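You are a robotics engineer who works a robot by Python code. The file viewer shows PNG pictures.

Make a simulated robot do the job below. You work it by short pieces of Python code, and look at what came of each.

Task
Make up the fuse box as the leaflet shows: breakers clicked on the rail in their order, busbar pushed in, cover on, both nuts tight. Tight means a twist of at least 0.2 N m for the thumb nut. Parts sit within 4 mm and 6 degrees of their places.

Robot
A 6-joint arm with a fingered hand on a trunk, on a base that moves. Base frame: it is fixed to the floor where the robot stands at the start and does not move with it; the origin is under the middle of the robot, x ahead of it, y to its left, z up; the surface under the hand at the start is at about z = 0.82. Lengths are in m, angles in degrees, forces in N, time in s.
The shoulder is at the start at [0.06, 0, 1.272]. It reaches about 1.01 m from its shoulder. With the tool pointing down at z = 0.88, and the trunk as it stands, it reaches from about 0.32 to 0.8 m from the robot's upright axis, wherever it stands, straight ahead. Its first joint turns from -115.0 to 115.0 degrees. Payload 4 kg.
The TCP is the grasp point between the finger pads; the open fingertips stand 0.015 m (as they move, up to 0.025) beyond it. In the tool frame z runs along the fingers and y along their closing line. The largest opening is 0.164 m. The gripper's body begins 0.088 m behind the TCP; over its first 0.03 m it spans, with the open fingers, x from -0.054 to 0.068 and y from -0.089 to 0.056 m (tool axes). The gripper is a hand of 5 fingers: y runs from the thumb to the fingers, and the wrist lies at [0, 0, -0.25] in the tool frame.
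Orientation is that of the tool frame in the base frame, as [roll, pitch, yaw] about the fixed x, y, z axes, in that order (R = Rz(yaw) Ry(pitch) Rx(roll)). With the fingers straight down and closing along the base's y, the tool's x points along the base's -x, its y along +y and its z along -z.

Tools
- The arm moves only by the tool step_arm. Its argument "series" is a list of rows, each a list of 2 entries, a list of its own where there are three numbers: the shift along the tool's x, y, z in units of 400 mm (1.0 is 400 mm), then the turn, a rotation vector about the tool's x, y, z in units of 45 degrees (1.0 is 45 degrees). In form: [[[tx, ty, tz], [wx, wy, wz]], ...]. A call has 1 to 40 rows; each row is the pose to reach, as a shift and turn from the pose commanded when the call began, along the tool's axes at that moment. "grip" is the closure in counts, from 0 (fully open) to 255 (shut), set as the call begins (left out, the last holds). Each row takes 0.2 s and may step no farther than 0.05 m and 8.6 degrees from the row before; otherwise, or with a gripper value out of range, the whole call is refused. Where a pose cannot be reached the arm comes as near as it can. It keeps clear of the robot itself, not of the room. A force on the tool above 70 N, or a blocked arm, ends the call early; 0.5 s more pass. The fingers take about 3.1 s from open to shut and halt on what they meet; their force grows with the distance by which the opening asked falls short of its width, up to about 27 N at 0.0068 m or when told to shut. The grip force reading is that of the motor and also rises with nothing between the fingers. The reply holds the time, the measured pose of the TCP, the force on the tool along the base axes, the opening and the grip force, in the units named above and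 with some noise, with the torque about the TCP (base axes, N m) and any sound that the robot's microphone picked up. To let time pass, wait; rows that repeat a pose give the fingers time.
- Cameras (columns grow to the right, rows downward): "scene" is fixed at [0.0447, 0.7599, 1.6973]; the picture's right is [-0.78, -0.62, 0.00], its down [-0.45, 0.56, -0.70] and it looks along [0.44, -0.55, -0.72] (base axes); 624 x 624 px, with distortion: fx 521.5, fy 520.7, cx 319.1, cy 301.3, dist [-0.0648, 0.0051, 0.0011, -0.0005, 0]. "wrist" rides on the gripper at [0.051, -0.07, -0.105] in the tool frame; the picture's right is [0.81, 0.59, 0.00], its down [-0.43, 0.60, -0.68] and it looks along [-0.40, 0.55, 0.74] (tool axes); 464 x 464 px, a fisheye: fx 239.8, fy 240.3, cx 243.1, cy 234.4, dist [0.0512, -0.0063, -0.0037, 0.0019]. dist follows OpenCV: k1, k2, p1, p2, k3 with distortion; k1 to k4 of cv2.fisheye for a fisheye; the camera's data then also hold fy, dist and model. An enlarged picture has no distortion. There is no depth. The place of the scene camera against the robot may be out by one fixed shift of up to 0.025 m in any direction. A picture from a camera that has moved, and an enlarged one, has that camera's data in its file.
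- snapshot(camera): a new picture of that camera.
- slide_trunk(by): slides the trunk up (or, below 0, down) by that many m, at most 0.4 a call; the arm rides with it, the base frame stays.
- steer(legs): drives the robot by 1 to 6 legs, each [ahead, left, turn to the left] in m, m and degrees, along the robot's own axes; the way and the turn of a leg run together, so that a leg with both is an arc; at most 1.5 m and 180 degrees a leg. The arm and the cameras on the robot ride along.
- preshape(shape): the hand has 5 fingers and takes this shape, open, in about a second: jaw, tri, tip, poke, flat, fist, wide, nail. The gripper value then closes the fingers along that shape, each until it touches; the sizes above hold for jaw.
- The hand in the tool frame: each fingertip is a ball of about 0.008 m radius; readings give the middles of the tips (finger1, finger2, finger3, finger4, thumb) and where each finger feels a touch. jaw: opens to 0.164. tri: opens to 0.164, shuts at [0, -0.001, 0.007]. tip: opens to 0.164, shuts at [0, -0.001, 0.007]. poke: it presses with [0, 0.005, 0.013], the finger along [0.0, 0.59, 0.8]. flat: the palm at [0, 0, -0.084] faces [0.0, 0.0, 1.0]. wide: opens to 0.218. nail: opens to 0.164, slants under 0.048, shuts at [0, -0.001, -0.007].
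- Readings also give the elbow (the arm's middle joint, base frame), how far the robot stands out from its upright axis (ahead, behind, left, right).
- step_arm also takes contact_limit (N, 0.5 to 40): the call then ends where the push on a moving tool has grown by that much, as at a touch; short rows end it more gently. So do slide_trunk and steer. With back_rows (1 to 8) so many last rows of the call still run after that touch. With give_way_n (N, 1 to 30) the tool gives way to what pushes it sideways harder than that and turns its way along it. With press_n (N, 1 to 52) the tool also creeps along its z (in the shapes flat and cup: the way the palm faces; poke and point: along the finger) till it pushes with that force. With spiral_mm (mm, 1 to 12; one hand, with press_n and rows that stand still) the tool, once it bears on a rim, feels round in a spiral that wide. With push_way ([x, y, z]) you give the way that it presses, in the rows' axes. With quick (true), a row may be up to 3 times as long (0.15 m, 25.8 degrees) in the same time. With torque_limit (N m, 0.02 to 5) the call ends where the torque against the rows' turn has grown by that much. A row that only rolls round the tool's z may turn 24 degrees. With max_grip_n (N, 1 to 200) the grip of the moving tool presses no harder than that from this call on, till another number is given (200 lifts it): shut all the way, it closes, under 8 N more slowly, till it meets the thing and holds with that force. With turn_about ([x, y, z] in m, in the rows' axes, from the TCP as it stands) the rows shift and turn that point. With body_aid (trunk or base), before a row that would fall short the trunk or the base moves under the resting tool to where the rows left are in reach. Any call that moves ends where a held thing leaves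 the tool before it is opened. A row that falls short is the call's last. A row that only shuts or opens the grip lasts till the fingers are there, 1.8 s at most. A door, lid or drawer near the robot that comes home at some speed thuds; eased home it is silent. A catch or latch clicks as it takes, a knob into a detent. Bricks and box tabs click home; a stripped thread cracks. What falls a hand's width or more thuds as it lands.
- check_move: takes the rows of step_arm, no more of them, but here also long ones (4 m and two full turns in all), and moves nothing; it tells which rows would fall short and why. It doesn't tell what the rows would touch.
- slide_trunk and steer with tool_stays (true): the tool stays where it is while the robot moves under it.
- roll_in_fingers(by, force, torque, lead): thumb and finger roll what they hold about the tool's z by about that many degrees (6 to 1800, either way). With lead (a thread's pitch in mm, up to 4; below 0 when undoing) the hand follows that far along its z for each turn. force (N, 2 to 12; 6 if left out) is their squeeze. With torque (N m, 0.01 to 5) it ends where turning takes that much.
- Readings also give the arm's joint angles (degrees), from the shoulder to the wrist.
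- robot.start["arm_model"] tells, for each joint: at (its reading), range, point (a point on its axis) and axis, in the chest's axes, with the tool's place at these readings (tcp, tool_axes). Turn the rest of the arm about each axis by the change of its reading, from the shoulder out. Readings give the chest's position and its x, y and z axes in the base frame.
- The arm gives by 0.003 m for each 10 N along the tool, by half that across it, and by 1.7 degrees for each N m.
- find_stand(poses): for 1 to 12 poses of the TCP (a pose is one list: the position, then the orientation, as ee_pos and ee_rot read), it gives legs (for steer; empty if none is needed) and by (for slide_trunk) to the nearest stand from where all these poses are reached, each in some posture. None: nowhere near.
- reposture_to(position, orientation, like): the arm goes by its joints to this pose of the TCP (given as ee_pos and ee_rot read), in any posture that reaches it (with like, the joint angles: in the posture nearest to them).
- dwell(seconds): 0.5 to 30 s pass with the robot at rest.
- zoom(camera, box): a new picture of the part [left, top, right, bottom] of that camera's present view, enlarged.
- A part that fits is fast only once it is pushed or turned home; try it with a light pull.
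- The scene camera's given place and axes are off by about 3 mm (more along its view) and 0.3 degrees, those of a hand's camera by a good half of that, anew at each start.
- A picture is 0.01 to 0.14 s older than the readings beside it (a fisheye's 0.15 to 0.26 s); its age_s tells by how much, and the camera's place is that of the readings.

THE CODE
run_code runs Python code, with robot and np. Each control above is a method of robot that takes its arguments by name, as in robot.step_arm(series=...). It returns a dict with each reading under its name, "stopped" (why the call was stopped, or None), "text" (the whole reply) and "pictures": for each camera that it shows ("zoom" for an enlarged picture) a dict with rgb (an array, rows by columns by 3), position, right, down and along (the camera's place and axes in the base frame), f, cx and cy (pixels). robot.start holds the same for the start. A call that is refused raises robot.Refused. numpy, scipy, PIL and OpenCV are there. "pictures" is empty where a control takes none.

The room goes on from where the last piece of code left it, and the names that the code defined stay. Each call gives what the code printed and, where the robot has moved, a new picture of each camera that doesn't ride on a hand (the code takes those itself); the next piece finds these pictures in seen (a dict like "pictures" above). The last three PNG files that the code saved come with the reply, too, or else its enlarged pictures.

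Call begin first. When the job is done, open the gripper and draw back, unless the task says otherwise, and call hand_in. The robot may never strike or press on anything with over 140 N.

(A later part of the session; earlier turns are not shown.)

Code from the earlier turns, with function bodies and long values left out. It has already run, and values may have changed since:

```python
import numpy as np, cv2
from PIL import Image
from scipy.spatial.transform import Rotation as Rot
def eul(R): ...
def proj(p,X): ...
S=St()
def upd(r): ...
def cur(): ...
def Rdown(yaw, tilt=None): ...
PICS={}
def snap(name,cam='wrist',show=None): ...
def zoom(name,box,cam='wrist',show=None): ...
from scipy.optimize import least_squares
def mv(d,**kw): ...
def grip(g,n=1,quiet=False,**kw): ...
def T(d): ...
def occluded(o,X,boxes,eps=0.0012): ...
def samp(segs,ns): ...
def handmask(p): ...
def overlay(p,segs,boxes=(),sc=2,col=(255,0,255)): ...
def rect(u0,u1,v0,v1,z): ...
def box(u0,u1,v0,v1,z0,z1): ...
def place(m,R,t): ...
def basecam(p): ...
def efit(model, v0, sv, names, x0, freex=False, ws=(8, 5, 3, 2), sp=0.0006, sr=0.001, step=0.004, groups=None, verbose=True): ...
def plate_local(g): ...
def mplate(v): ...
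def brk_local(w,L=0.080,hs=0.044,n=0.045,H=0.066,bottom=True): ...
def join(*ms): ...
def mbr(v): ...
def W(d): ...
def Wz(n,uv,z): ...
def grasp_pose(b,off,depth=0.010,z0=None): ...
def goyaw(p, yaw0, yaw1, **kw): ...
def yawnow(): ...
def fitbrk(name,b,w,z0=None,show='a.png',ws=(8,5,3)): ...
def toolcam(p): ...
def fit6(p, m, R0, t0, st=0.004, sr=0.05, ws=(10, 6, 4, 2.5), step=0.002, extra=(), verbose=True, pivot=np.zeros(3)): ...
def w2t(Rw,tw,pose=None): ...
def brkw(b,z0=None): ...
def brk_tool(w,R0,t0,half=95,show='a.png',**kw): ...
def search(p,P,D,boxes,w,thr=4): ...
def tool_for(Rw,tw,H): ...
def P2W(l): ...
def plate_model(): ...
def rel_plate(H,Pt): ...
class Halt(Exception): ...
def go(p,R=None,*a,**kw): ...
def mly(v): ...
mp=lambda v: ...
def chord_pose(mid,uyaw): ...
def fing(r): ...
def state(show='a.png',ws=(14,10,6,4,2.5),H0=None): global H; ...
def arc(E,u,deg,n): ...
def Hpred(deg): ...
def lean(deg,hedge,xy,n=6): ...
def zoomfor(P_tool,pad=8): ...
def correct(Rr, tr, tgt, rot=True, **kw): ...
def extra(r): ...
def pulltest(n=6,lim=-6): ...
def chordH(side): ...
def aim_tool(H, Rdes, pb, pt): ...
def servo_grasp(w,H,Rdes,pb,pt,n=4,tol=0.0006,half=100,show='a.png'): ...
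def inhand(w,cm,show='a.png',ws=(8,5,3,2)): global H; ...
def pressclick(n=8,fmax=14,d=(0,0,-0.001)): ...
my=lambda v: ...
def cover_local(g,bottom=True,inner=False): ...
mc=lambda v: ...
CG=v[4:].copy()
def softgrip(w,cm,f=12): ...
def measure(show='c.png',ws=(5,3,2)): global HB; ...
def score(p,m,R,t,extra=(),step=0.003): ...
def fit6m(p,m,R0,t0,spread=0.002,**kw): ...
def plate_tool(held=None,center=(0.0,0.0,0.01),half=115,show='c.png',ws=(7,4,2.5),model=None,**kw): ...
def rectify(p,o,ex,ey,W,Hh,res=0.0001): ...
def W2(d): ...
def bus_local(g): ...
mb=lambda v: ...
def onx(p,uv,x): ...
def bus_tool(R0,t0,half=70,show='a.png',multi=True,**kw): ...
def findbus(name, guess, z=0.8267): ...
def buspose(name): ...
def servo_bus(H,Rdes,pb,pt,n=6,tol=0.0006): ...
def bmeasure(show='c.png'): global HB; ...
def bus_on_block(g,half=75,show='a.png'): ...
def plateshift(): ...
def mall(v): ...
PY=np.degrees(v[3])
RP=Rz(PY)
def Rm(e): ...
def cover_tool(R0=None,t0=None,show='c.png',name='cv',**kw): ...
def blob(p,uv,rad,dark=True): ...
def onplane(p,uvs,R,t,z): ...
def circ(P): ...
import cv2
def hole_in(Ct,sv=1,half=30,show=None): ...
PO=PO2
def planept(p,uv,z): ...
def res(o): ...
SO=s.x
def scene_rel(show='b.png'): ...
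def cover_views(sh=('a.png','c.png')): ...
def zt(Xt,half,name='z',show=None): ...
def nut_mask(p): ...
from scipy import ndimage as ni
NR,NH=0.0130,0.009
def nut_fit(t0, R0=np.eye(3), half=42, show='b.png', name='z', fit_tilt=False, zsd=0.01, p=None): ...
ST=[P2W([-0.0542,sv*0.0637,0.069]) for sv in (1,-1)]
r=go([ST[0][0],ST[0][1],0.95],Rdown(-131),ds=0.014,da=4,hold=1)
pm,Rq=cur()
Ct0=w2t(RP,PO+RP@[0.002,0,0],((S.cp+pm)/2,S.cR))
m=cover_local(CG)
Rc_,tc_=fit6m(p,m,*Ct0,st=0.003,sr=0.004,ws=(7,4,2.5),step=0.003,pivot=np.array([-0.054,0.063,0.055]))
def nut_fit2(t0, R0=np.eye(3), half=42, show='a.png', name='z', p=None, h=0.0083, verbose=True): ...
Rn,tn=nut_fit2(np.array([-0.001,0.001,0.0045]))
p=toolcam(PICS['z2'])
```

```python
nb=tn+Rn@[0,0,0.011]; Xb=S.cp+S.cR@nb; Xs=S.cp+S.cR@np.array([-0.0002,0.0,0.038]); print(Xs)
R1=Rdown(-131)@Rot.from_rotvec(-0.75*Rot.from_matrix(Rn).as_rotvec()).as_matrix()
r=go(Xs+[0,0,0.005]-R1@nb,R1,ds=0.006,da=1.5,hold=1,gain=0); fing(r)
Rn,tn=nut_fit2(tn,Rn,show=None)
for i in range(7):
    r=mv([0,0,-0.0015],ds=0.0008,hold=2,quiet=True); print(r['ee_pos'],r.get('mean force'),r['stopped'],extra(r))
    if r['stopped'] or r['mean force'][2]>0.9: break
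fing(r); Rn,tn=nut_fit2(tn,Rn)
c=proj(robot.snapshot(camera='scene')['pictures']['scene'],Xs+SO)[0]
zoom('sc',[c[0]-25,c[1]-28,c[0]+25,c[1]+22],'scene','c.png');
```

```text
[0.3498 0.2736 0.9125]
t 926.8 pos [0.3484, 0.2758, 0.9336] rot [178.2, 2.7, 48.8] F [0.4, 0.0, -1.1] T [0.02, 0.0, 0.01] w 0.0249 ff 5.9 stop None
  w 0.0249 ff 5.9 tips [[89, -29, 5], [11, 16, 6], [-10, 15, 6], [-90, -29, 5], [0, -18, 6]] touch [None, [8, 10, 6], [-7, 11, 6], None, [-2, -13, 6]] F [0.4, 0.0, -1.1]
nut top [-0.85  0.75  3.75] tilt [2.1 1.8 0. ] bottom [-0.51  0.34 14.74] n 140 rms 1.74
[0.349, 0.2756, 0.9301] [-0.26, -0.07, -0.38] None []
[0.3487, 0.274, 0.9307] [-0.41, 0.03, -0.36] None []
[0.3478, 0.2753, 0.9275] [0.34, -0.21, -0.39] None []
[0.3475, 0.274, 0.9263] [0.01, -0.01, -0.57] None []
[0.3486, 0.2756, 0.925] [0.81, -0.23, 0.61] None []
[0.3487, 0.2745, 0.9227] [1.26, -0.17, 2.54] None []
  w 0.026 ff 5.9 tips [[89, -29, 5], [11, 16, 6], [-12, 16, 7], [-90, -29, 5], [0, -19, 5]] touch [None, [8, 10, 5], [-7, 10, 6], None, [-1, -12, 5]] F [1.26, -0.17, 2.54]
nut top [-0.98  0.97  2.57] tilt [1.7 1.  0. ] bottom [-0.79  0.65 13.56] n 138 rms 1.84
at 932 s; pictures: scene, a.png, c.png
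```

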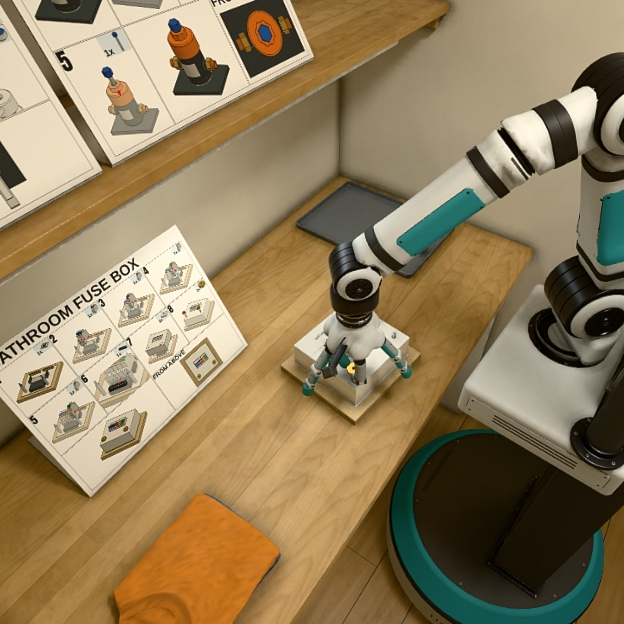

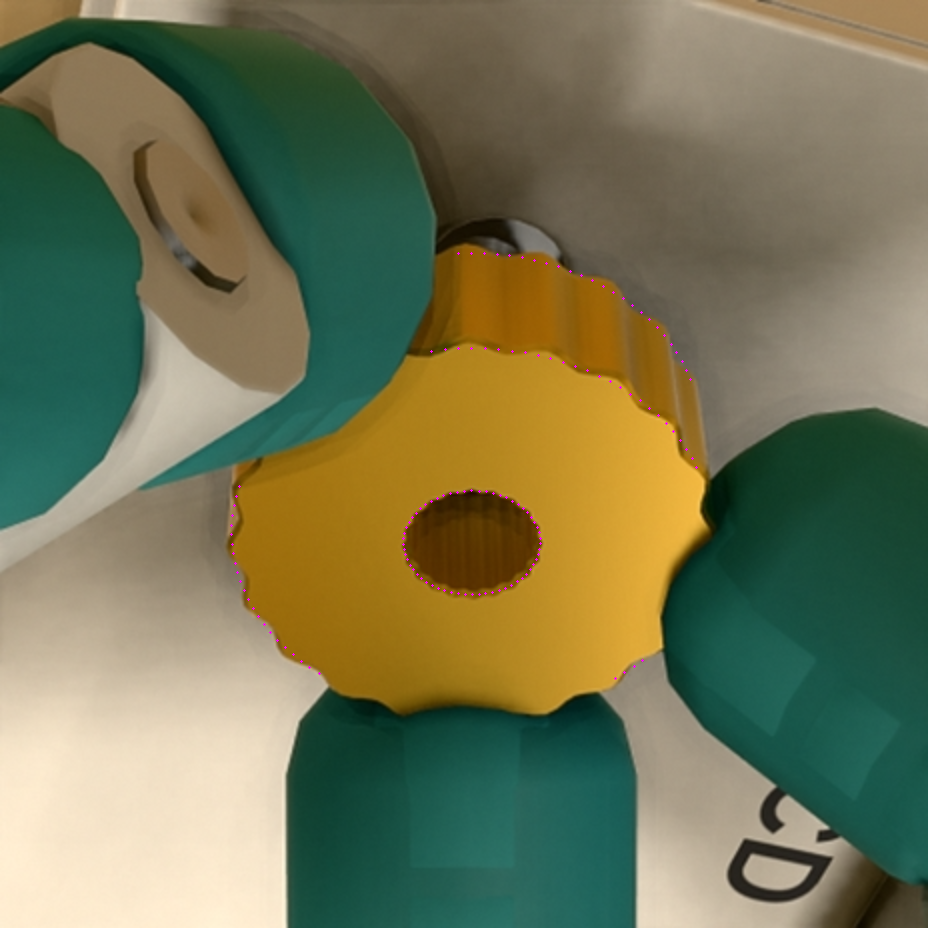

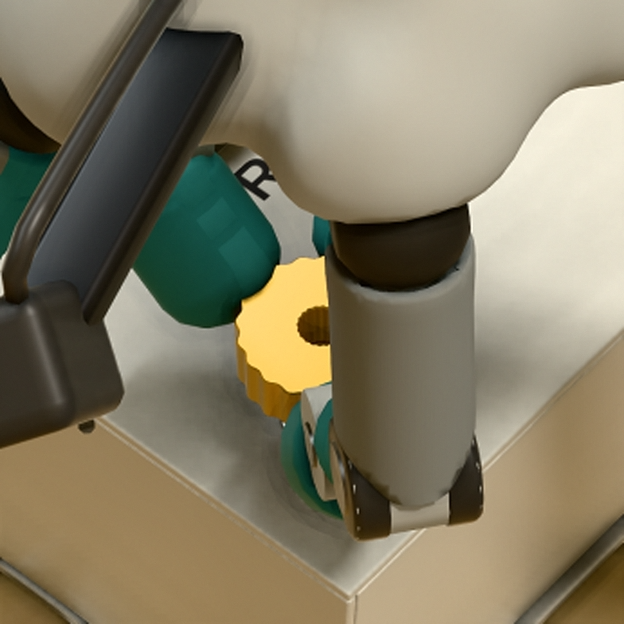

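```python
def cover_fit(center,box=(150,90,400,340),show='c.png'):
    pm,Rq=cur(); Ct0=w2t(RP,PO+RP@[0.002,0,0]+[0,0,0.002],((S.cp+pm)/2,S.cR))
    p=toolcam(zoom('cv',box)); m=cover_local(CG)
    R,t=fit6m(p,m,*Ct0,st=0.002,sr=0.003,ws=(6,4,2.5),step=0.003,pivot=np.array(center))
    if show: Image.fromarray(overlay(p,*place(m,R,t))).save(show)
    return R,t
Cw=cover_fit([-0.054,0.063,0.055])
hole=Cw[1]+Cw[0]@[-0.0548,0.0642,CG[2]]; up=Cw[0][:,2]
print('hole',hole*1000,'up',up,'stud top',(hole+0.014*up+[-0.0008,-0.00035,0])*1000)
p=toolcam(PICS['z']); 
arc=np.array([(440,240),(452,229),(470,221),(495,217),(520,222),(543,236),(558,252),(564,266)])/2-0.25
for dz in (0,0.0015):
    Q=np.array([onplane(p,[uv],Cw[0],Cw[1]+[0,0,dz],CG[2])[0] for uv in arc])
    s=least_squares(lambda c:np.linalg.norm(Q[:,:2]-c,axis=1)-0.0043,[-0.0548,0.0642],x_scale=0.001); hh=Cw[1]+[0,0,dz]+Cw[0]@np.r_[s.x,CG[2]]
    print(hh*1000,'stud top',(hh+0.014*up+[-0.0008,-0.00035,0])*1000,s.fun*1000)
```

```text
inliers 214
hole [ 2.7144 -0.0813 22.8731] up [-0.0544  0.0434 -0.9976] stud top [1.1525 0.1759 8.907 ]
[ 2.0278 -1.0324 22.8692] stud top [ 0.4659 -0.7753  8.9031] [-0.156  -0.0236  0.035   0.1161  0.0619 -0.0612 -0.047  -0.0611]
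[ 1.4957 -0.248  24.4323] stud top [-0.0663  0.0091 10.4663] [-0.1364 -0.0158  0.0316  0.1052  0.049  -0.0679 -0.0396 -0.0402]
at 932 s; pictures: c.png
```

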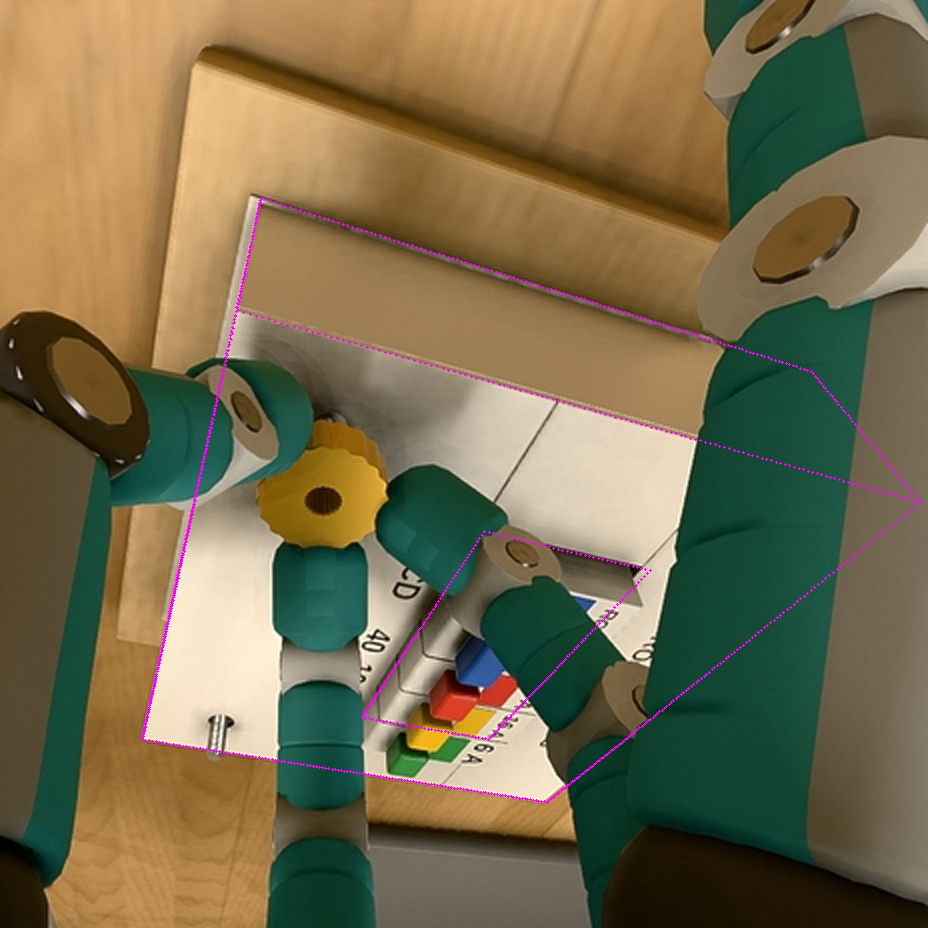

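```python
def ftool(r): return (S.cR.T@np.array(r.get('mean force',r['ft_force']))).round(2)
p0=S.cp.copy()
for d in ((0.0008,0.0004),(0.0018,0.0004),(0.0008,0.0004),(0.0008,0.0016),(0.0008,0.0004),(0.0008,-0.0008),(0.0008,0.0004),(-0.0004,0.0004),(0.0008,0.0004)):
    w=S.cR@np.r_[d,0]; w[2]=0
    r=go(p0+w,S.cR,hold=3,gain=0,quiet=True); print(d,r['ee_pos'],ftool(r),extra(r))
Rn,tn=nut_fit2(tn,Rn)
```

```text
(0.0008, 0.0004) [0.3483, 0.2749, 0.9225] [-0.62  0.59  0.3 ] []
(0.0018, 0.0004) [0.3484, 0.275, 0.9225] [-0.61  0.65  0.19] []
(0.0008, 0.0004) [0.3484, 0.2749, 0.9225] [-0.99  0.41  0.59] []
(0.0008, 0.0016) [0.3487, 0.2745, 0.9226] [-0.38 -0.34  0.28] []
(0.0008, 0.0004) [0.3484, 0.2747, 0.9221] [-0.41  0.45  0.33] []
(0.0008, -0.0008) [0.3493, 0.2753, 0.9223] [-0.95  2.1   0.55] []
(0.0008, 0.0004) [0.3496, 0.2748, 0.9224] [-0.71  0.8   0.05] []
(-0.0004, 0.0004) [0.3486, 0.2743, 0.9226] [0.14 1.07 0.37] []
(0.0008, 0.0004) [0.3493, 0.2757, 0.9228] [-0.59  1.62  0.92] []
nut top [-1.18  0.93  3.29] tilt [1.3 0.5 0. ] bottom [-1.09  0.67 14.29] n 139 rms 1.78
at 941 s; pictures: scene, a.png
```

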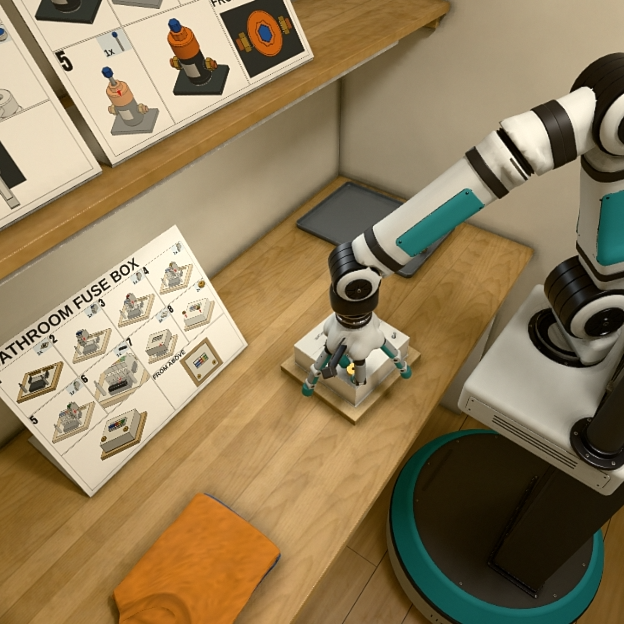

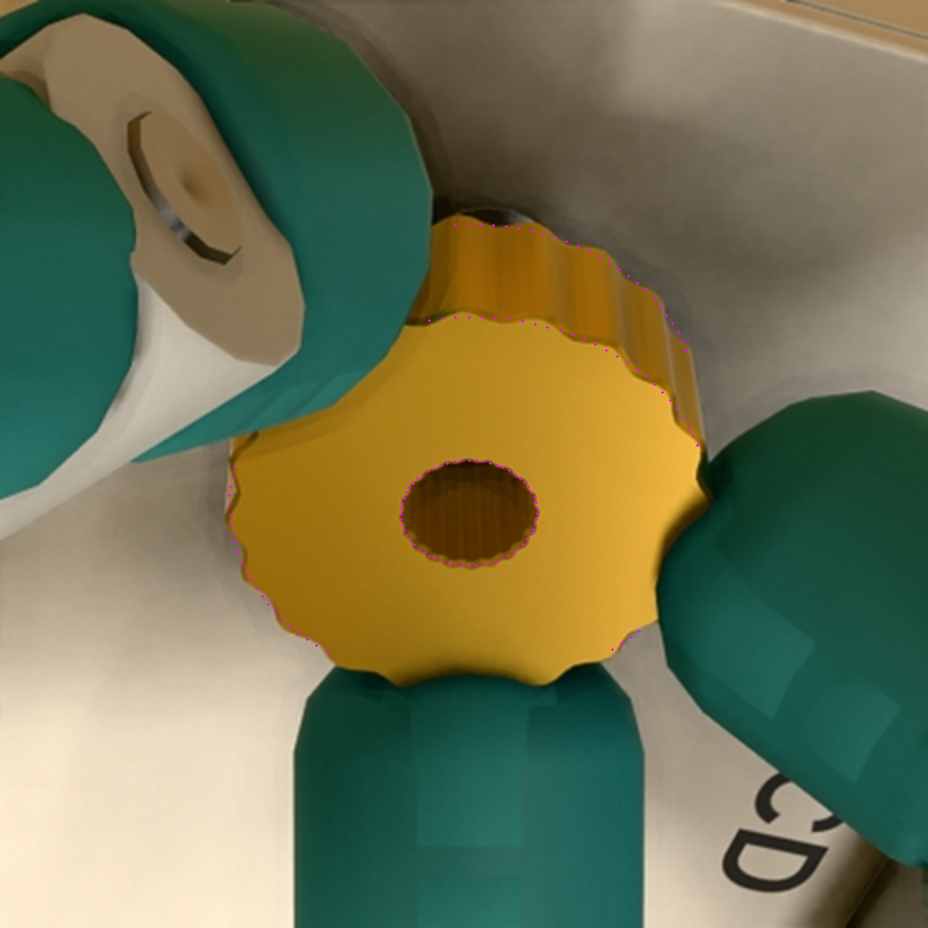

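```python
w=S.cR@np.array([-0.0003,0.0005,0]); w[2]=0
r=mv(w,hold=2,quiet=True); print(ftool(r))
for i in range(6):
    r=mv([0,0,-0.001],ds=0.001,hold=3,quiet=True); print(r['ee_pos'],ftool(r),r['stopped'],extra(r))
    if r['stopped'] or r['mean force'][2]>2.0: break
fing(r); Rn,tn=nut_fit2(tn,Rn)
Cw=cover_fit([-0.054,0.063,0.055],show=None); print((Cw[1]+Cw[0]@[-0.0548,0.0642,CG[2]])*1000)
c=proj(robot.snapshot(camera='scene')['pictures']['scene'],Xs+SO)[0]
zoom('sc',[c[0]-25,c[1]-28,c[0]+25,c[1]+22],'scene','c.png');
```

```text
[-1.55  0.17  0.26]
[0.3507, 0.2755, 0.9225] [-1.17  0.21  0.61] None []
[0.349, 0.2743, 0.9212] [-0.45  0.67 -0.02] None []
[0.3494, 0.2751, 0.9193] [-0.17  0.17  0.16] None []
[0.3503, 0.2734, 0.9183] [-1.54 -0.17  0.26] None []
[0.3499, 0.2746, 0.917] [-1.95  1.38  0.2 ] None []
[0.3495, 0.2747, 0.917] [-1.58  1.4  -2.08] None []
  w 0.0244 ff 6.4 tips [[89, -29, 5], [11, 16, 6], [-12, 16, 6], [-90, -29, 5], [0, -18, 5]] touch [None, [8, 10, 6], [-8, 11, 6], None, [-1, -11, 6]] F [0.03, -1.99, 2.2]
nut top [-1.53  1.1   2.7 ] tilt [ 3.7  5.4 -0. ] bottom [-0.51  0.4  13.63] n 136 rms 1.88
inliers 214
[ 2.3454 -0.4237 16.4531]
at 948 s; pictures: scene, a.png, c.png
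```

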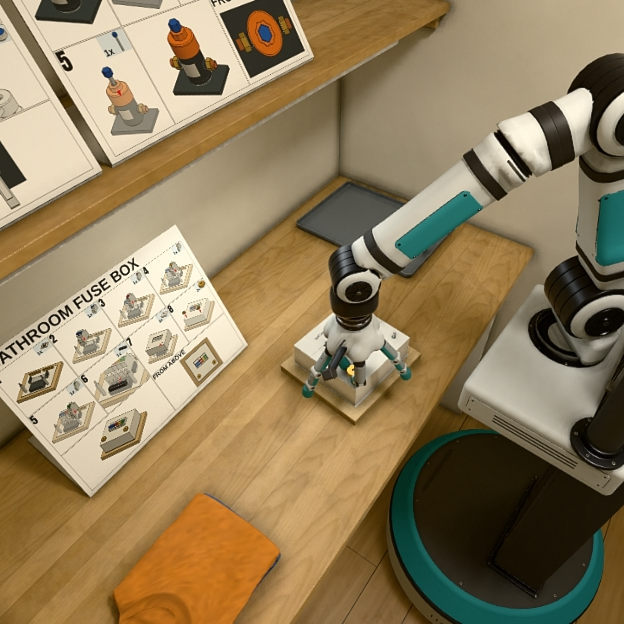

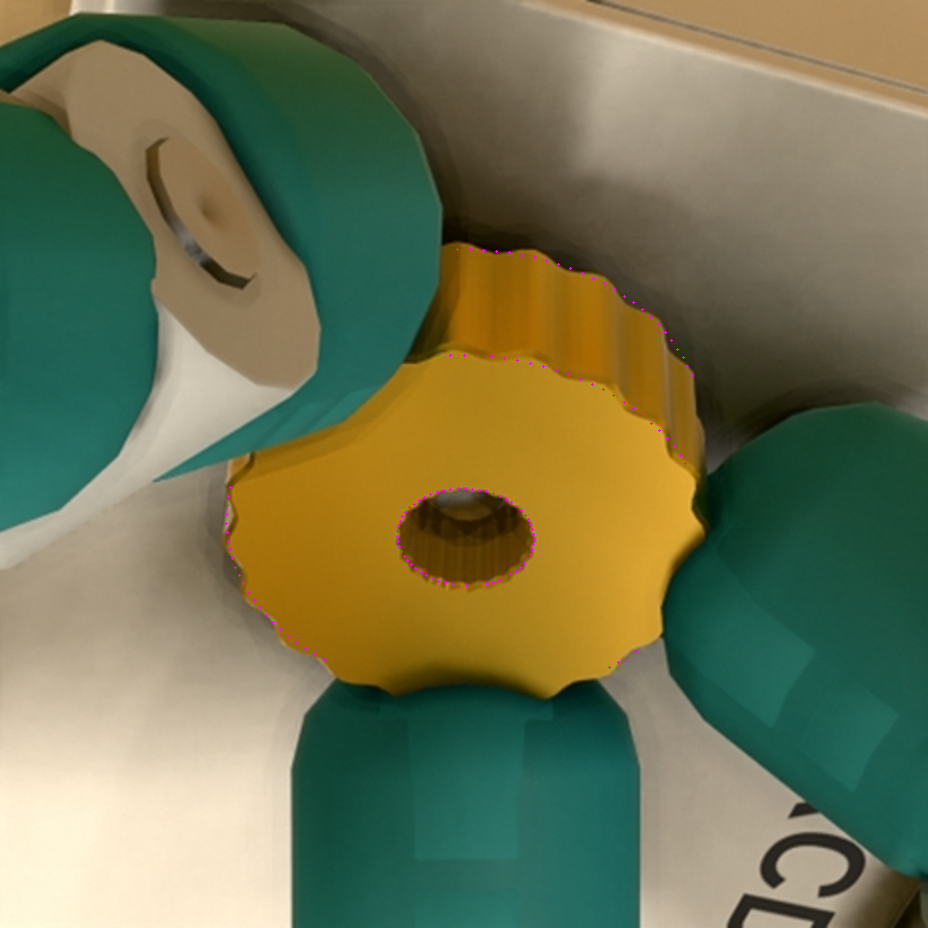

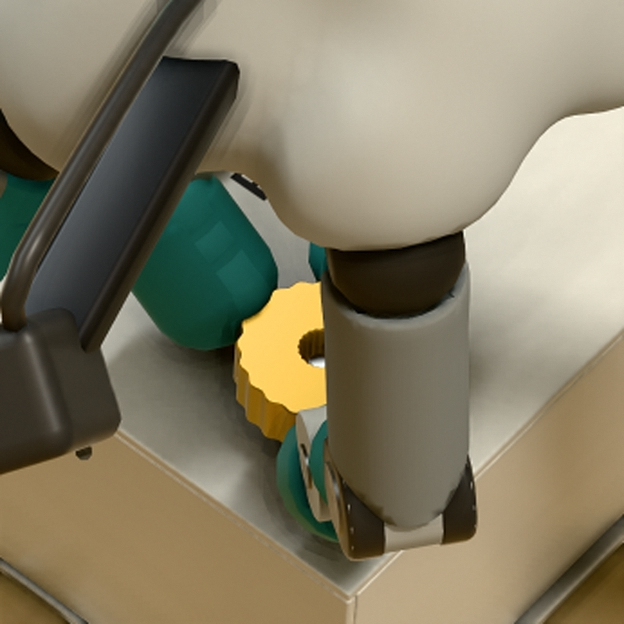

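```python
r=grip(185,n=3,max_grip_n=200); fing(r); print(extra(r))
Xn=S.cp+S.cR@np.array([0,0,0.008]); R1=Rdown(-131)
r=go(Xn-R1@[0,0,0.008]+[0,0,0.004],R1,ds=0.004,da=1.5,hold=1,gain=0); fing(r)
Rn,tn=nut_fit2(np.array([-0.0005,0.0005,0.0075]))
Cw=cover_fit([-0.054,0.063,0.055],show=None); print((Cw[1]+Cw[0]@[-0.0548,0.0642,CG[2]])*1000)
c=proj(robot.snapshot(camera='scene')['pictures']['scene'],Xs+SO)[0]
zoom('sc',[c[0]-25,c[1]-25,c[0]+25,c[1]+25],'scene','c.png');
```

```text
t 950.0 pos [0.3476, 0.2744, 0.9161] rot [178.0, 2.7, 48.8] F [-0.2, -0.4, 1.4] T [-0.01, 0.03, -0.03] w 0.0455 ff 0.0 stop None
  w 0.0455 ff 0.0 tips [[113, -37, -11], [17, 24, 6], [-19, 24, 7], [-111, -36, -9], [0, -30, 6]] touch [] F [0.04, -0.4, 0.68]
[]
t 951.1 pos [0.3487, 0.2746, 0.9206] rot [-180.0, -0.1, 48.9] F [0.9, -0.2, 0.7] T [-0.01, -0.02, -0.02] w 0.0455 ff 0.0 stop None
  w 0.0455 ff 0.0 tips [[113, -37, -11], [17, 24, 6], [-19, 24, 7], [-111, -36, -9], [0, -30, 6]] touch [] F [0.9, -0.2, 0.7]
nut top [-1.86  1.    7.16] tilt [0.9 2.1 0. ] bottom [-1.47  0.83 18.16] n 227 rms 1.98
inliers 251
[ 0.3027  0.5011 22.8453]
at 951 s; pictures: scene, a.png, c.png
```

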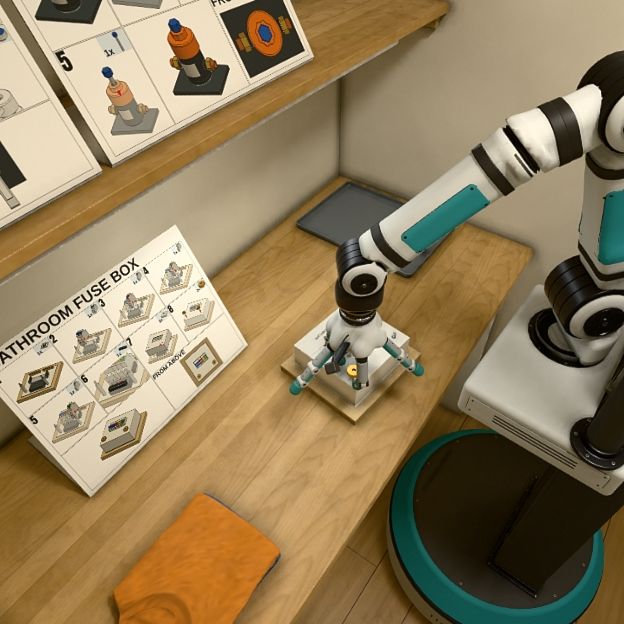

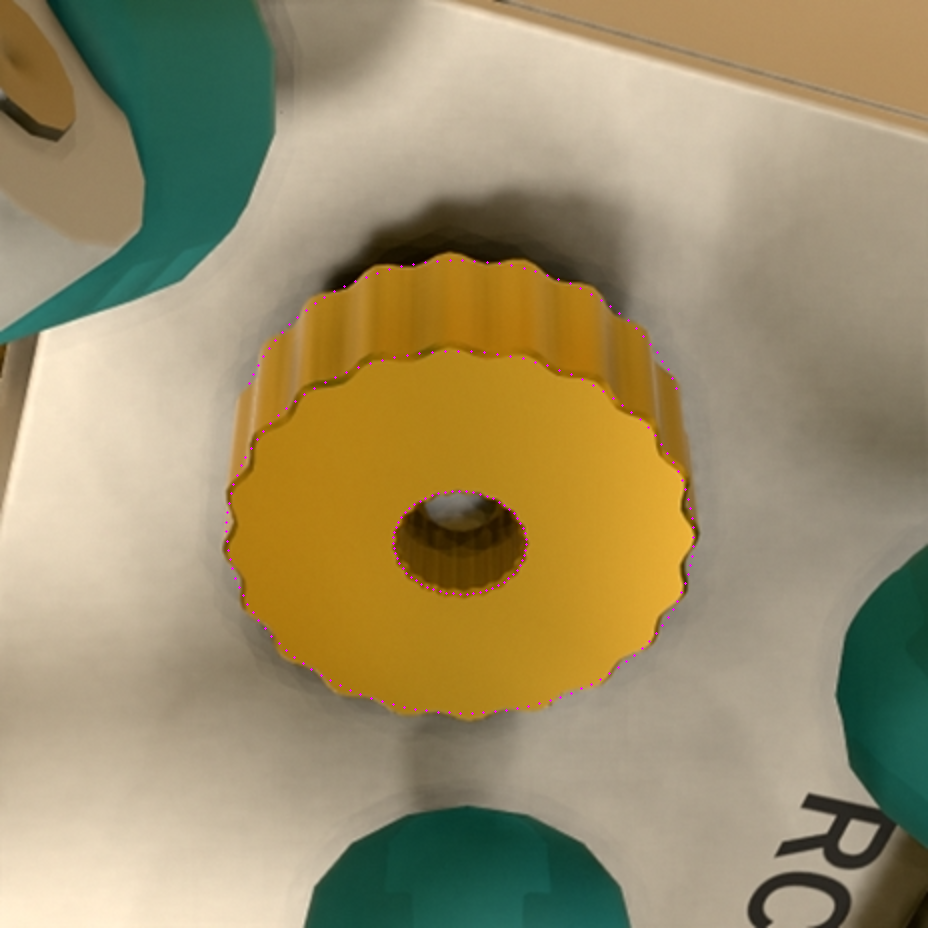

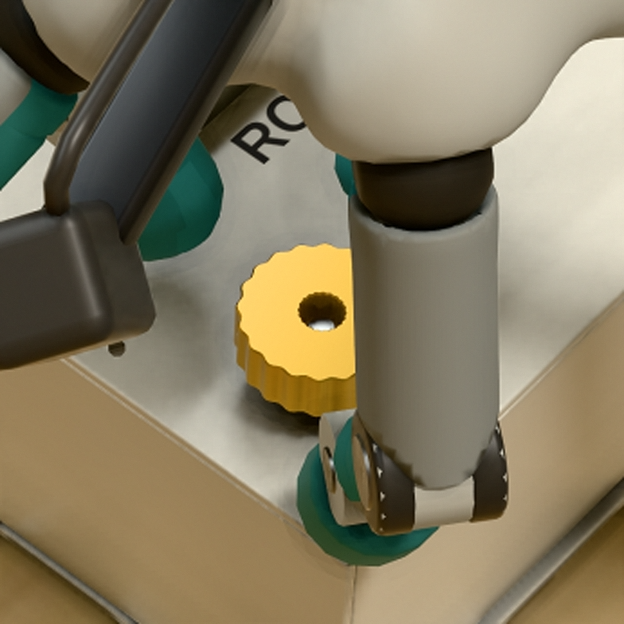

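```python
r=mv(S.cR@np.array([-0.001,0.0003,0.0055]),ds=0.002,hold=1,grip=195); fing(r)
Rn,tn=nut_fit2(np.array([-0.0005,0.0005,0.002]),show=None)
r=upd(robot.roll_in_fingers(by=180,force=5,torque=0.12,lead=1.0)); print(r['text'])
Rn,tn=nut_fit2(tn)
Cw=cover_fit([-0.054,0.063,0.055],show=None); print((Cw[1]+Cw[0]@[-0.0548,0.0642,CG[2]])*1000)
zoom('sc',[c[0]-25,c[1]-25,c[0]+25,c[1]+25],'scene','c.png');
```

```text
t 952.4 pos [0.3477, 0.2738, 0.9149] rot [-180.0, -0.1, 48.9] F [0.5, -0.4, 0.0] T [0.0, -0.02, 0.01] w 0.0388 ff 0.0 stop None
  w 0.0388 ff 0.0 tips [[113, -37, -11], [16, 22, 7], [-16, 22, 7], [-114, -37, -11], [0, -27, 7]] touch [] F [0.5, -0.4, 0.0]
nut top [-0.78  1.53  1.14] tilt [1.3 1.8 0. ] bottom [-0.43  1.28 12.13] n 211 rms 2.14
clock: 976.7
ee_pos: [0.3487, 0.2737, 0.9179]
ee_rot: [-179.9, 0.6, 145.4]
ft_force: [0.5, -0.3, -0.2]
mean force: [1.05, -0.24, 0.06]
ft_torque: [0.01, -0.01, 0.1]
gripper_width: 0.0298
finger_force: 0.0
shape: tip
fingertips: [[0.0955, -0.0314, 0.0018], [0.0138, 0.018, 0.0057], [-0.0149, 0.0191, 0.0076], [-0.0989, -0.0291, -0.0004], [0.0005, -0.0243, 0.0071]]
touch: [-, -, -, [-0.0932, -0.0331, 0.0001], -]
joint angles: [-43.7, 6.6, 0.0, 127.5, -0.8, 45.9, -11.1]
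elbow: [0.1175, 0.0528, 1.4211]
trunk travel left (down, up): [-0.603, 0.387]
robot x, y, heading: [0.0002, -0.0021, 0.1]
stands out: [0.426, 0.308, 0.341, 0.308]
chest position: [0.0001, 0.002, 1.0755]
chest axes: [[1.0, 0.0, -0.0007], [0.0, 1.0, -0.0017], [0.0007, 0.0017, 1.0]]
fingers rolled: 78.0
strokes: 3
stopped: the twist at the wrist rose to the torque asked for
nut top [-3.05  3.59  6.08] tilt [-11.4  -2.2   0. ] bottom [-3.48  5.77 16.86] n 107 rms 3.94
inliers 36
[ 0.3285 -1.5718 20.3976]
at 977 s; pictures: scene, a.png, c.png
```

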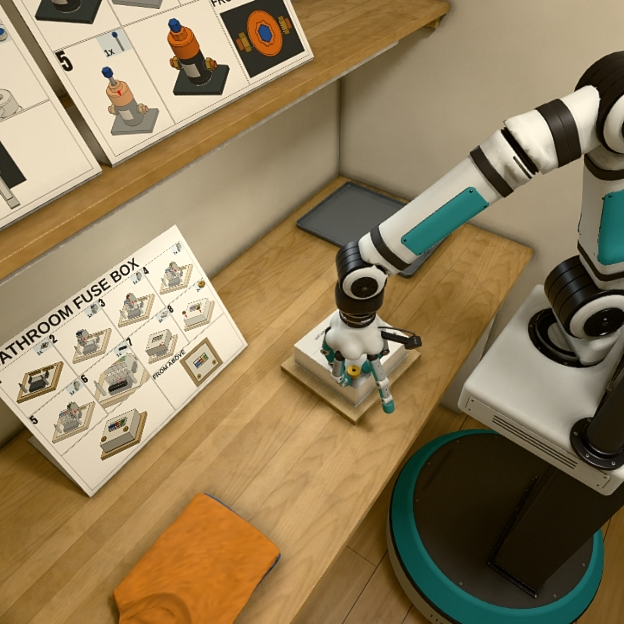

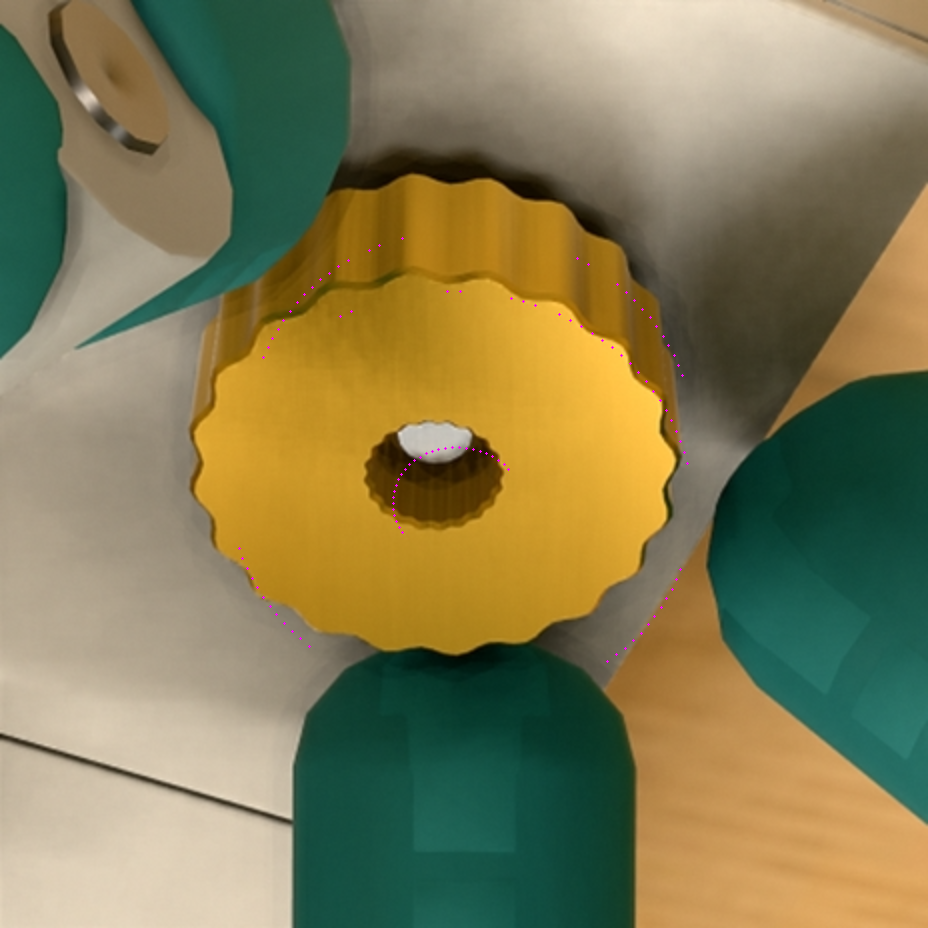

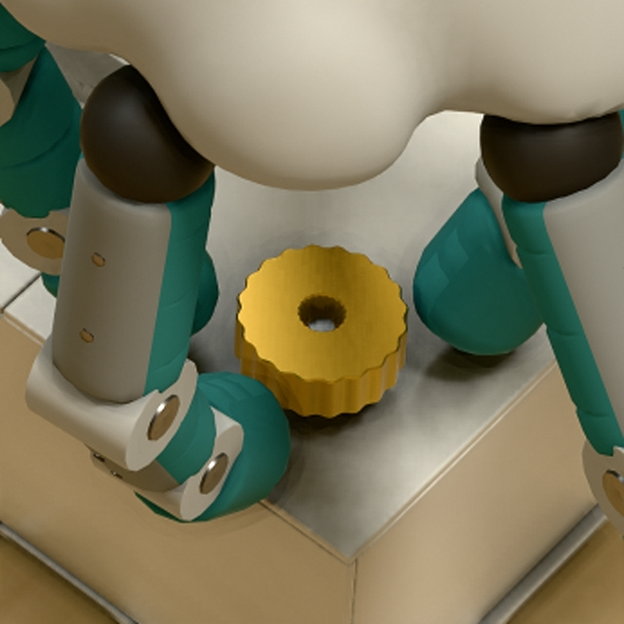

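```python
S.cp,S.cR=cur(); print(S.cp,eul(S.cR))
print('touch in plate frame',RP.T@(S.cp+S.cR@[-0.0932,-0.0331,0.0001]-PO)*1000,'tip',RP.T@(S.cp+S.cR@[-0.0989,-0.0291,-0.0004]-PO)*1000)
zoom('sc',[295,290,405,400],'scene','a.png'); snap('w_a','wrist','b.png');
```

```text
[0.3487 0.2737 0.9179] [-179.9    0.6  145.4]
touch in plate frame [  7.1167 -12.3383  77.0337] tip [ 14.058  -11.8357  77.5864]
at 977 s; pictures: a.png, b.png
```

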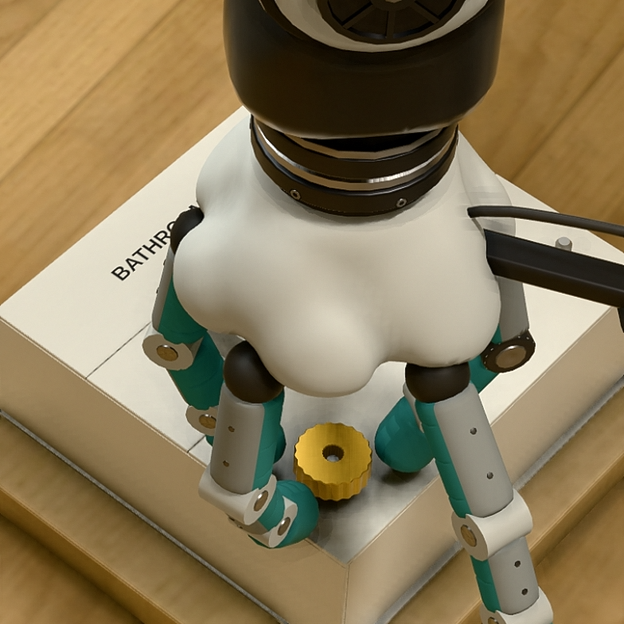

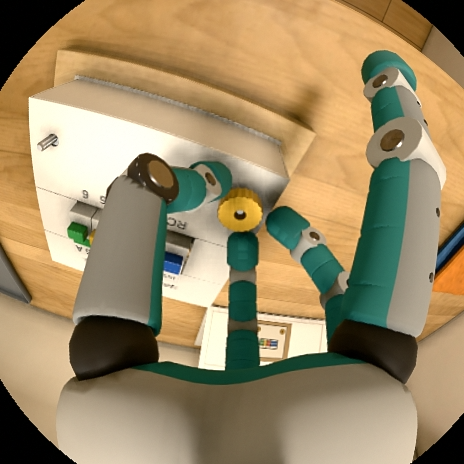

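```python
r=grip(165,n=3,max_grip_n=200); fing(r); print(extra(r))
r=mv([0,0,0.04],ds=0.008,hold=1,contact_limit=5); fing(r); print(extra(r))
r=go(P2W([-0.02,0.02,0.125]),Rdown(PY-90),ds=0.02,hold=1,grip=100)
Cw=cover_fit([0,0,0.055],box=(130,30,380,280)); pm,Rq=cur(); print('cover',RP.T@((pm+S.cp)/2+S.cR@Cw[1]-PO)*1000,eul(S.cR@Cw[0]))
zoom('gp',[170,110,320,260],show='a.png')
zoom('sc',[295,290,415,410],'scene','b.png');
```

```text
t 978.1 pos [0.3483, 0.2737, 0.9179] rot [-179.8, 0.5, 145.3] F [-0.2, 0.9, 0.3] T [0.04, -0.01, 0.03] w 0.0581 ff 0.0 stop None
  w 0.0581 ff 0.0 tips [[112, -36, -10], [22, 30, 6], [-22, 30, 7], [-112, -37, -10], [0, -37, 7]] touch [] F [0.68, -0.23, 0.02]
[]
t 980.1 pos [0.3479, 0.2745, 0.9559] rot [-179.8, 0.5, 145.3] F [1.1, 0.7, -0.5] T [-0.01, -0.01, -0.02] w 0.0581 ff 0.1 stop None
  w 0.0581 ff 0.1 tips [[113, -36, -11], [22, 30, 6], [-22, 30, 7], [-112, -37, -10], [0, -37, 7]] touch [] F [1.1, 0.7, -0.5]
[]
t 982.2 pos [0.3812, 0.2295, 0.966] rot [-179.9, -0.1, 86.3] F [0.3, -0.6, -0.4] T [0.0, 0.02, 0.0] w 0.0987 ff 0.0 stop None
inliers 224
cover [ 0.4431 -1.2985  0.4749] [-0.3382 -0.0154 -3.8051]
at 982 s; pictures: scene, c.png, a.png, b.png
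```

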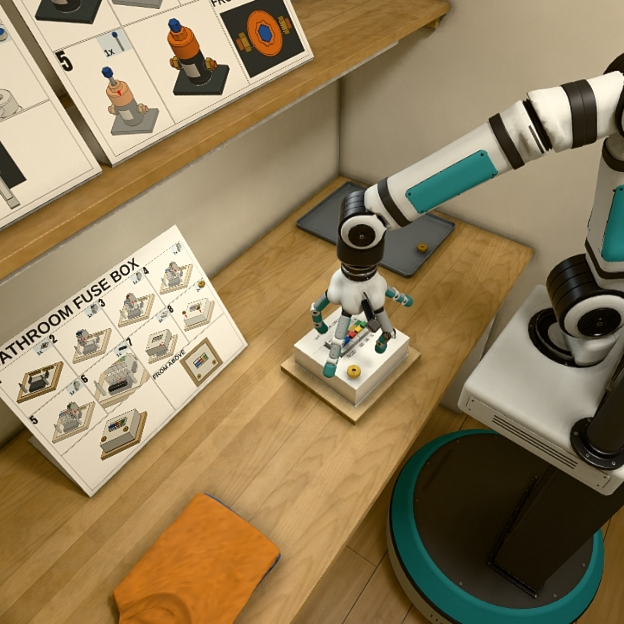

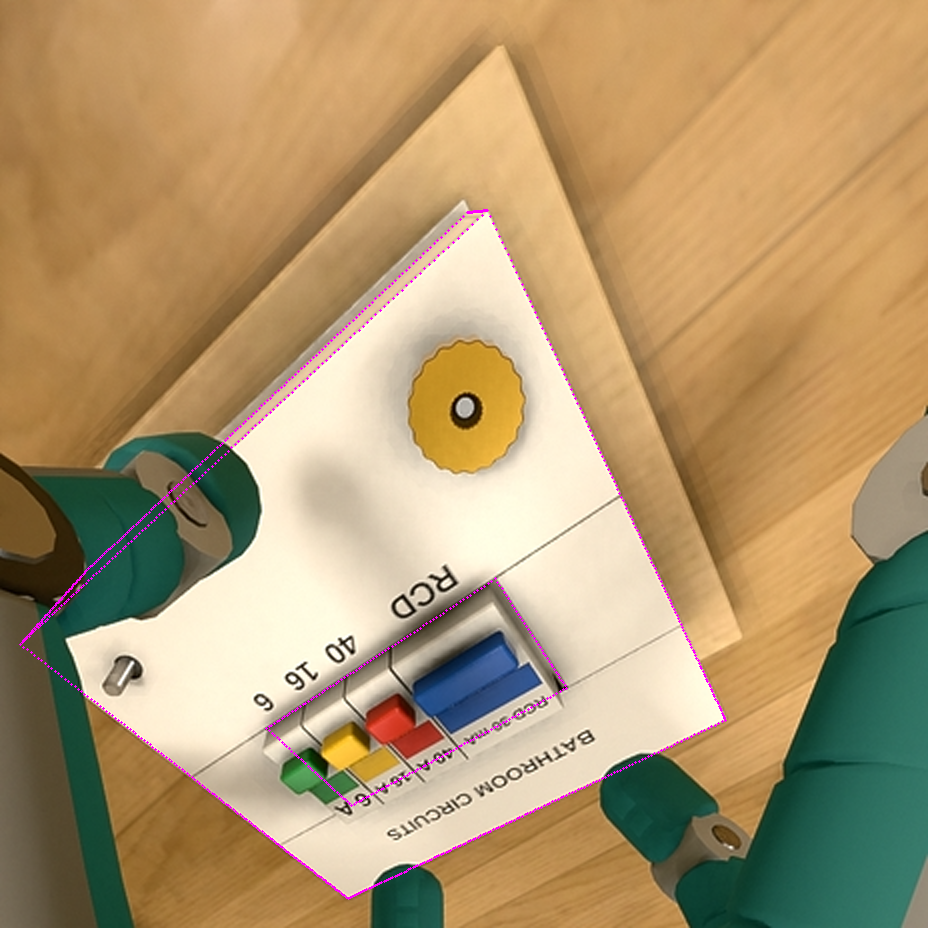

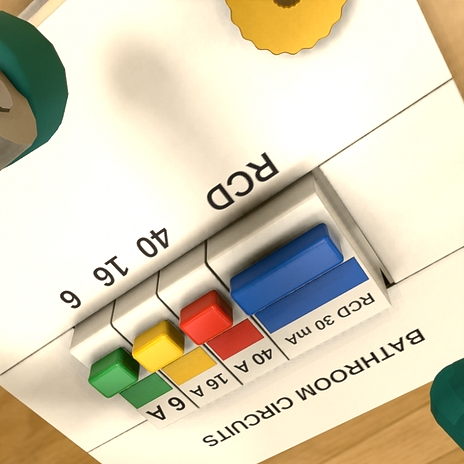

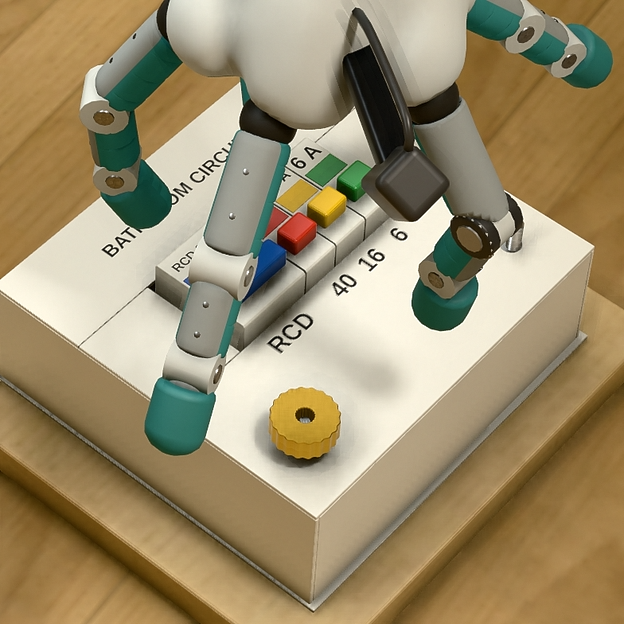

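```python
def spare_clear(sv,yaw,ztcp=0.069):
    c=np.array([-0.0542,sv*0.0637,ztcp]); Rl=RP.T@Rdown(yaw); best=1
    lo=np.array([-0.010,-0.0455,0]); hi=np.array([0.0345,0.0455,0.077])
    pts=[]
    for sx in (1,-1):
        for tip in ((0.089,-0.029,0.005),(0.1,-0.033,-0.002),(0.113,-0.037,-0.011)):
            tip=np.array([sx*tip[0],tip[1],tip[2]]); base=np.array([sx*0.045,-0.015,-0.09]); pts+=list(np.linspace(tip,base,12))
    for d in ((0,-1),(0.59,0.81),(-0.59,0.81)):
        ch=[(0.029,0.007),(0.042,-0.015),(0.062,-0.042)]
        for (r0,z0),(r1,z1) in zip(ch[:-1],ch[1:]): pts+=list(np.linspace([d[0]*r0,d[1]*r0,z0],[d[0]*r1,d[1]*r1,z1],6))
    P=c+np.array(pts)@Rl.T; d=np.linalg.norm(np.maximum(0,np.maximum(lo-P,P-hi)),axis=1)-0.010
    o=np.array([-0.0542,-sv*0.0637]); dn=np.hypot(np.maximum(np.linalg.norm(P[:,:2]-o,axis=1)-0.013,0),np.maximum(P[:,2]-0.072,0))-0.010
    return round(d.min()*1000),round(dn.min()*1000)
for sv in (1,-1): print(sv,[(y,)+spare_clear(sv,y) for y in range(40,-230,-10)])
```

```text
1 [(40, 7, 37), (30, 12, 56), (20, 17, 63), (10, 1, 58), (0, -10, 56), (-10, -10, 56), (-20, -10, 59), (-30, -10, 65), (-40, -10, 51), (-50, -10, 32), (-60, 4, 13), (-70, 2, -2), (-80, -1, -2), (-90, 1, 11), (-100, 5, 31), (-110, 10, 49), (-120, 16, 65), (-130, 9, 60), (-140, 3, 56), (-150, -1, 55), (-160, 0, 57), (-170, 4, 62), (-180, 9, 69), (-190, 14, 67), (-200, 11, 61), (-210, -5, 57), (-220, -10, 55)]
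-1 [(40, -10, 56), (30, -10, 55), (20, 0, 57), (10, 15, 62), (0, 13, 69), (-10, 7, 67), (-20, 3, 61), (-30, 0, 57), (-40, -1, 55), (-50, 4, 57), (-60, 11, 61), (-70, 14, 62), (-80, 8, 44), (-90, 4, 25), (-100, 0, 6), (-110, -1, -2), (-120, 3, 0), (-130, -1, 18), (-140, -10, 37), (-150, -10, 56), (-160, -10, 63), (-170, -10, 58), (-180, -10, 56), (-190, -10, 56), (-200, 6, 59), (-210, 16, 65), (-220, 11, 51)]
at 982 s; pictures: none, as the robot has not moved
```

```python
def spare_clear(sv,yaw,ztcp=0.071):
    c=np.array([-0.0542,sv*0.0637,ztcp]); Rl=RP.T@Rdown(yaw)
    B=[(np.array([-0.010,-0.0455,0]),np.array([0.0345,0.0455,0.068])),(np.array([-0.0035,-0.043,0]),np.array([0.0055,0.043,0.077]))]
    pts=[]
    for sx in (1,-1):
        for tip in ((0.089,-0.029,0.005),(0.1,-0.033,-0.002),(0.113,-0.037,-0.011)):
            tip=np.array([sx*tip[0],tip[1],tip[2]]); base=np.array([sx*0.045,-0.015,-0.09]); pts+=list(np.linspace(tip,base,12))
    for d in ((0,-1),(0.59,0.81),(-0.59,0.81)):
        ch=[(0.028,0.007),(0.041,-0.015),(0.061,-0.042)]
        for (r0,z0),(r1,z1) in zip(ch[:-1],ch[1:]): pts+=list(np.linspace([d[0]*r0,d[1]*r0,z0],[d[0]*r1,d[1]*r1,z1],6))
    P=c+np.array(pts)@Rl.T; d=min(np.linalg.norm(np.maximum(0,np.maximum(lo-P,P-hi)),axis=1).min() for lo,hi in B)-0.010
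    o=np.array([-0.0542,-sv*0.0637]); dn=np.hypot(np.maximum(np.linalg.norm(P[:,:2]-o,axis=1)-0.013,0),np.maximum(P[:,2]-0.072,0))-0.010
    return round(d*1000),round(dn.min()*1000)
for sv in (1,-1): print(sv,[(y,)+spare_clear(sv,y) for y in range(40,-230,-10)])
XN=np.array([0.3477,0.2738,0.9149])
r=go(XN+[0,0,0.03],Rdown(-92),ds=0.015,grip=192,hold=1)
Rn,tn=nut_fit([0,0,0.031],show=None); Rn,tn=nut_fit2(tn,show=None)
r=mv(S.cR@np.array([tn[0]+0.0006,tn[1]-0.0006,0.029]),ds=0.008,hold=1,contact_limit=4); fing(r)
Rn,tn=nut_fit([0,0,0.002],show=None); Rn,tn=nut_fit2(tn)
```

```text
1 [(40, 12, 37), (30, 16, 56), (20, 18, 65), (10, 2, 60), (0, -8, 58), (-10, -10, 58), (-20, -10, 61), (-30, -10, 66), (-40, -10, 51), (-50, -6, 33), (-60, 7, 14), (-70, 7, 0), (-80, 5, 0), (-90, 7, 12), (-100, 10, 31), (-110, 14, 49), (-120, 17, 66), (-130, 12, 61), (-140, 7, 58), (-150, 5, 57), (-160, 6, 59), (-170, 9, 64), (-180, 13, 70), (-190, 18, 68), (-200, 12, 62), (-210, -4, 59), (-220, -10, 57)]
-1 [(40, -10, 58), (30, -9, 57), (20, 0, 59), (10, 16, 64), (0, 17, 70), (-10, 12, 68), (-20, 8, 62), (-30, 6, 59), (-40, 5, 57), (-50, 8, 59), (-60, 13, 63), (-70, 18, 62), (-80, 13, 44), (-90, 9, 26), (-100, 6, 7), (-110, 5, -1), (-120, 8, 2), (-130, 3, 19), (-140, -10, 37), (-150, -10, 56), (-160, -10, 65), (-170, -10, 60), (-180, -10, 58), (-190, -7, 58), (-200, 6, 61), (-210, 20, 66), (-220, 15, 51)]
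t 983.9 pos [0.3467, 0.2751, 0.9432] rot [180.0, 0.3, 87.9] F [-0.1, 0.0, -0.1] T [-0.03, 0.01, 0.01] w 0.0399 ff 0.1 stop None
nut top in tool [-6.36  6.74 38.74] tilt [ 0. -0.] h 11.7 n 208 rms 6.02
nut top [-2.39  1.51 29.04] tilt [2.4 2.1 0. ] bottom [-1.99  1.04 40.02] n 181 rms 1.56
t 985.7 pos [0.3486, 0.271, 0.9156] rot [180.0, 0.3, 87.9] F [0.0, -0.6, -0.4] T [-0.02, 0.0, 0.02] w 0.0402 ff 0.0 stop None
  w 0.0402 ff 0.0 tips [[110, -36, -9], [18, 23, 7], [-16, 23, 7], [-112, -38, -11], [0, -29, 7]] touch [] F [0.0, -0.6, -0.4]
nut top in tool [-2.12  4.79  8.63] tilt [ 0. -0.] h 11.37 n 300 rms 6.58
nut top [ 0.73 -0.08  2.1 ] tilt [1.5 1.2 0. ] bottom [ 0.96 -0.36 13.09] n 227 rms 2.18
at 986 s; pictures: scene, a.png
```

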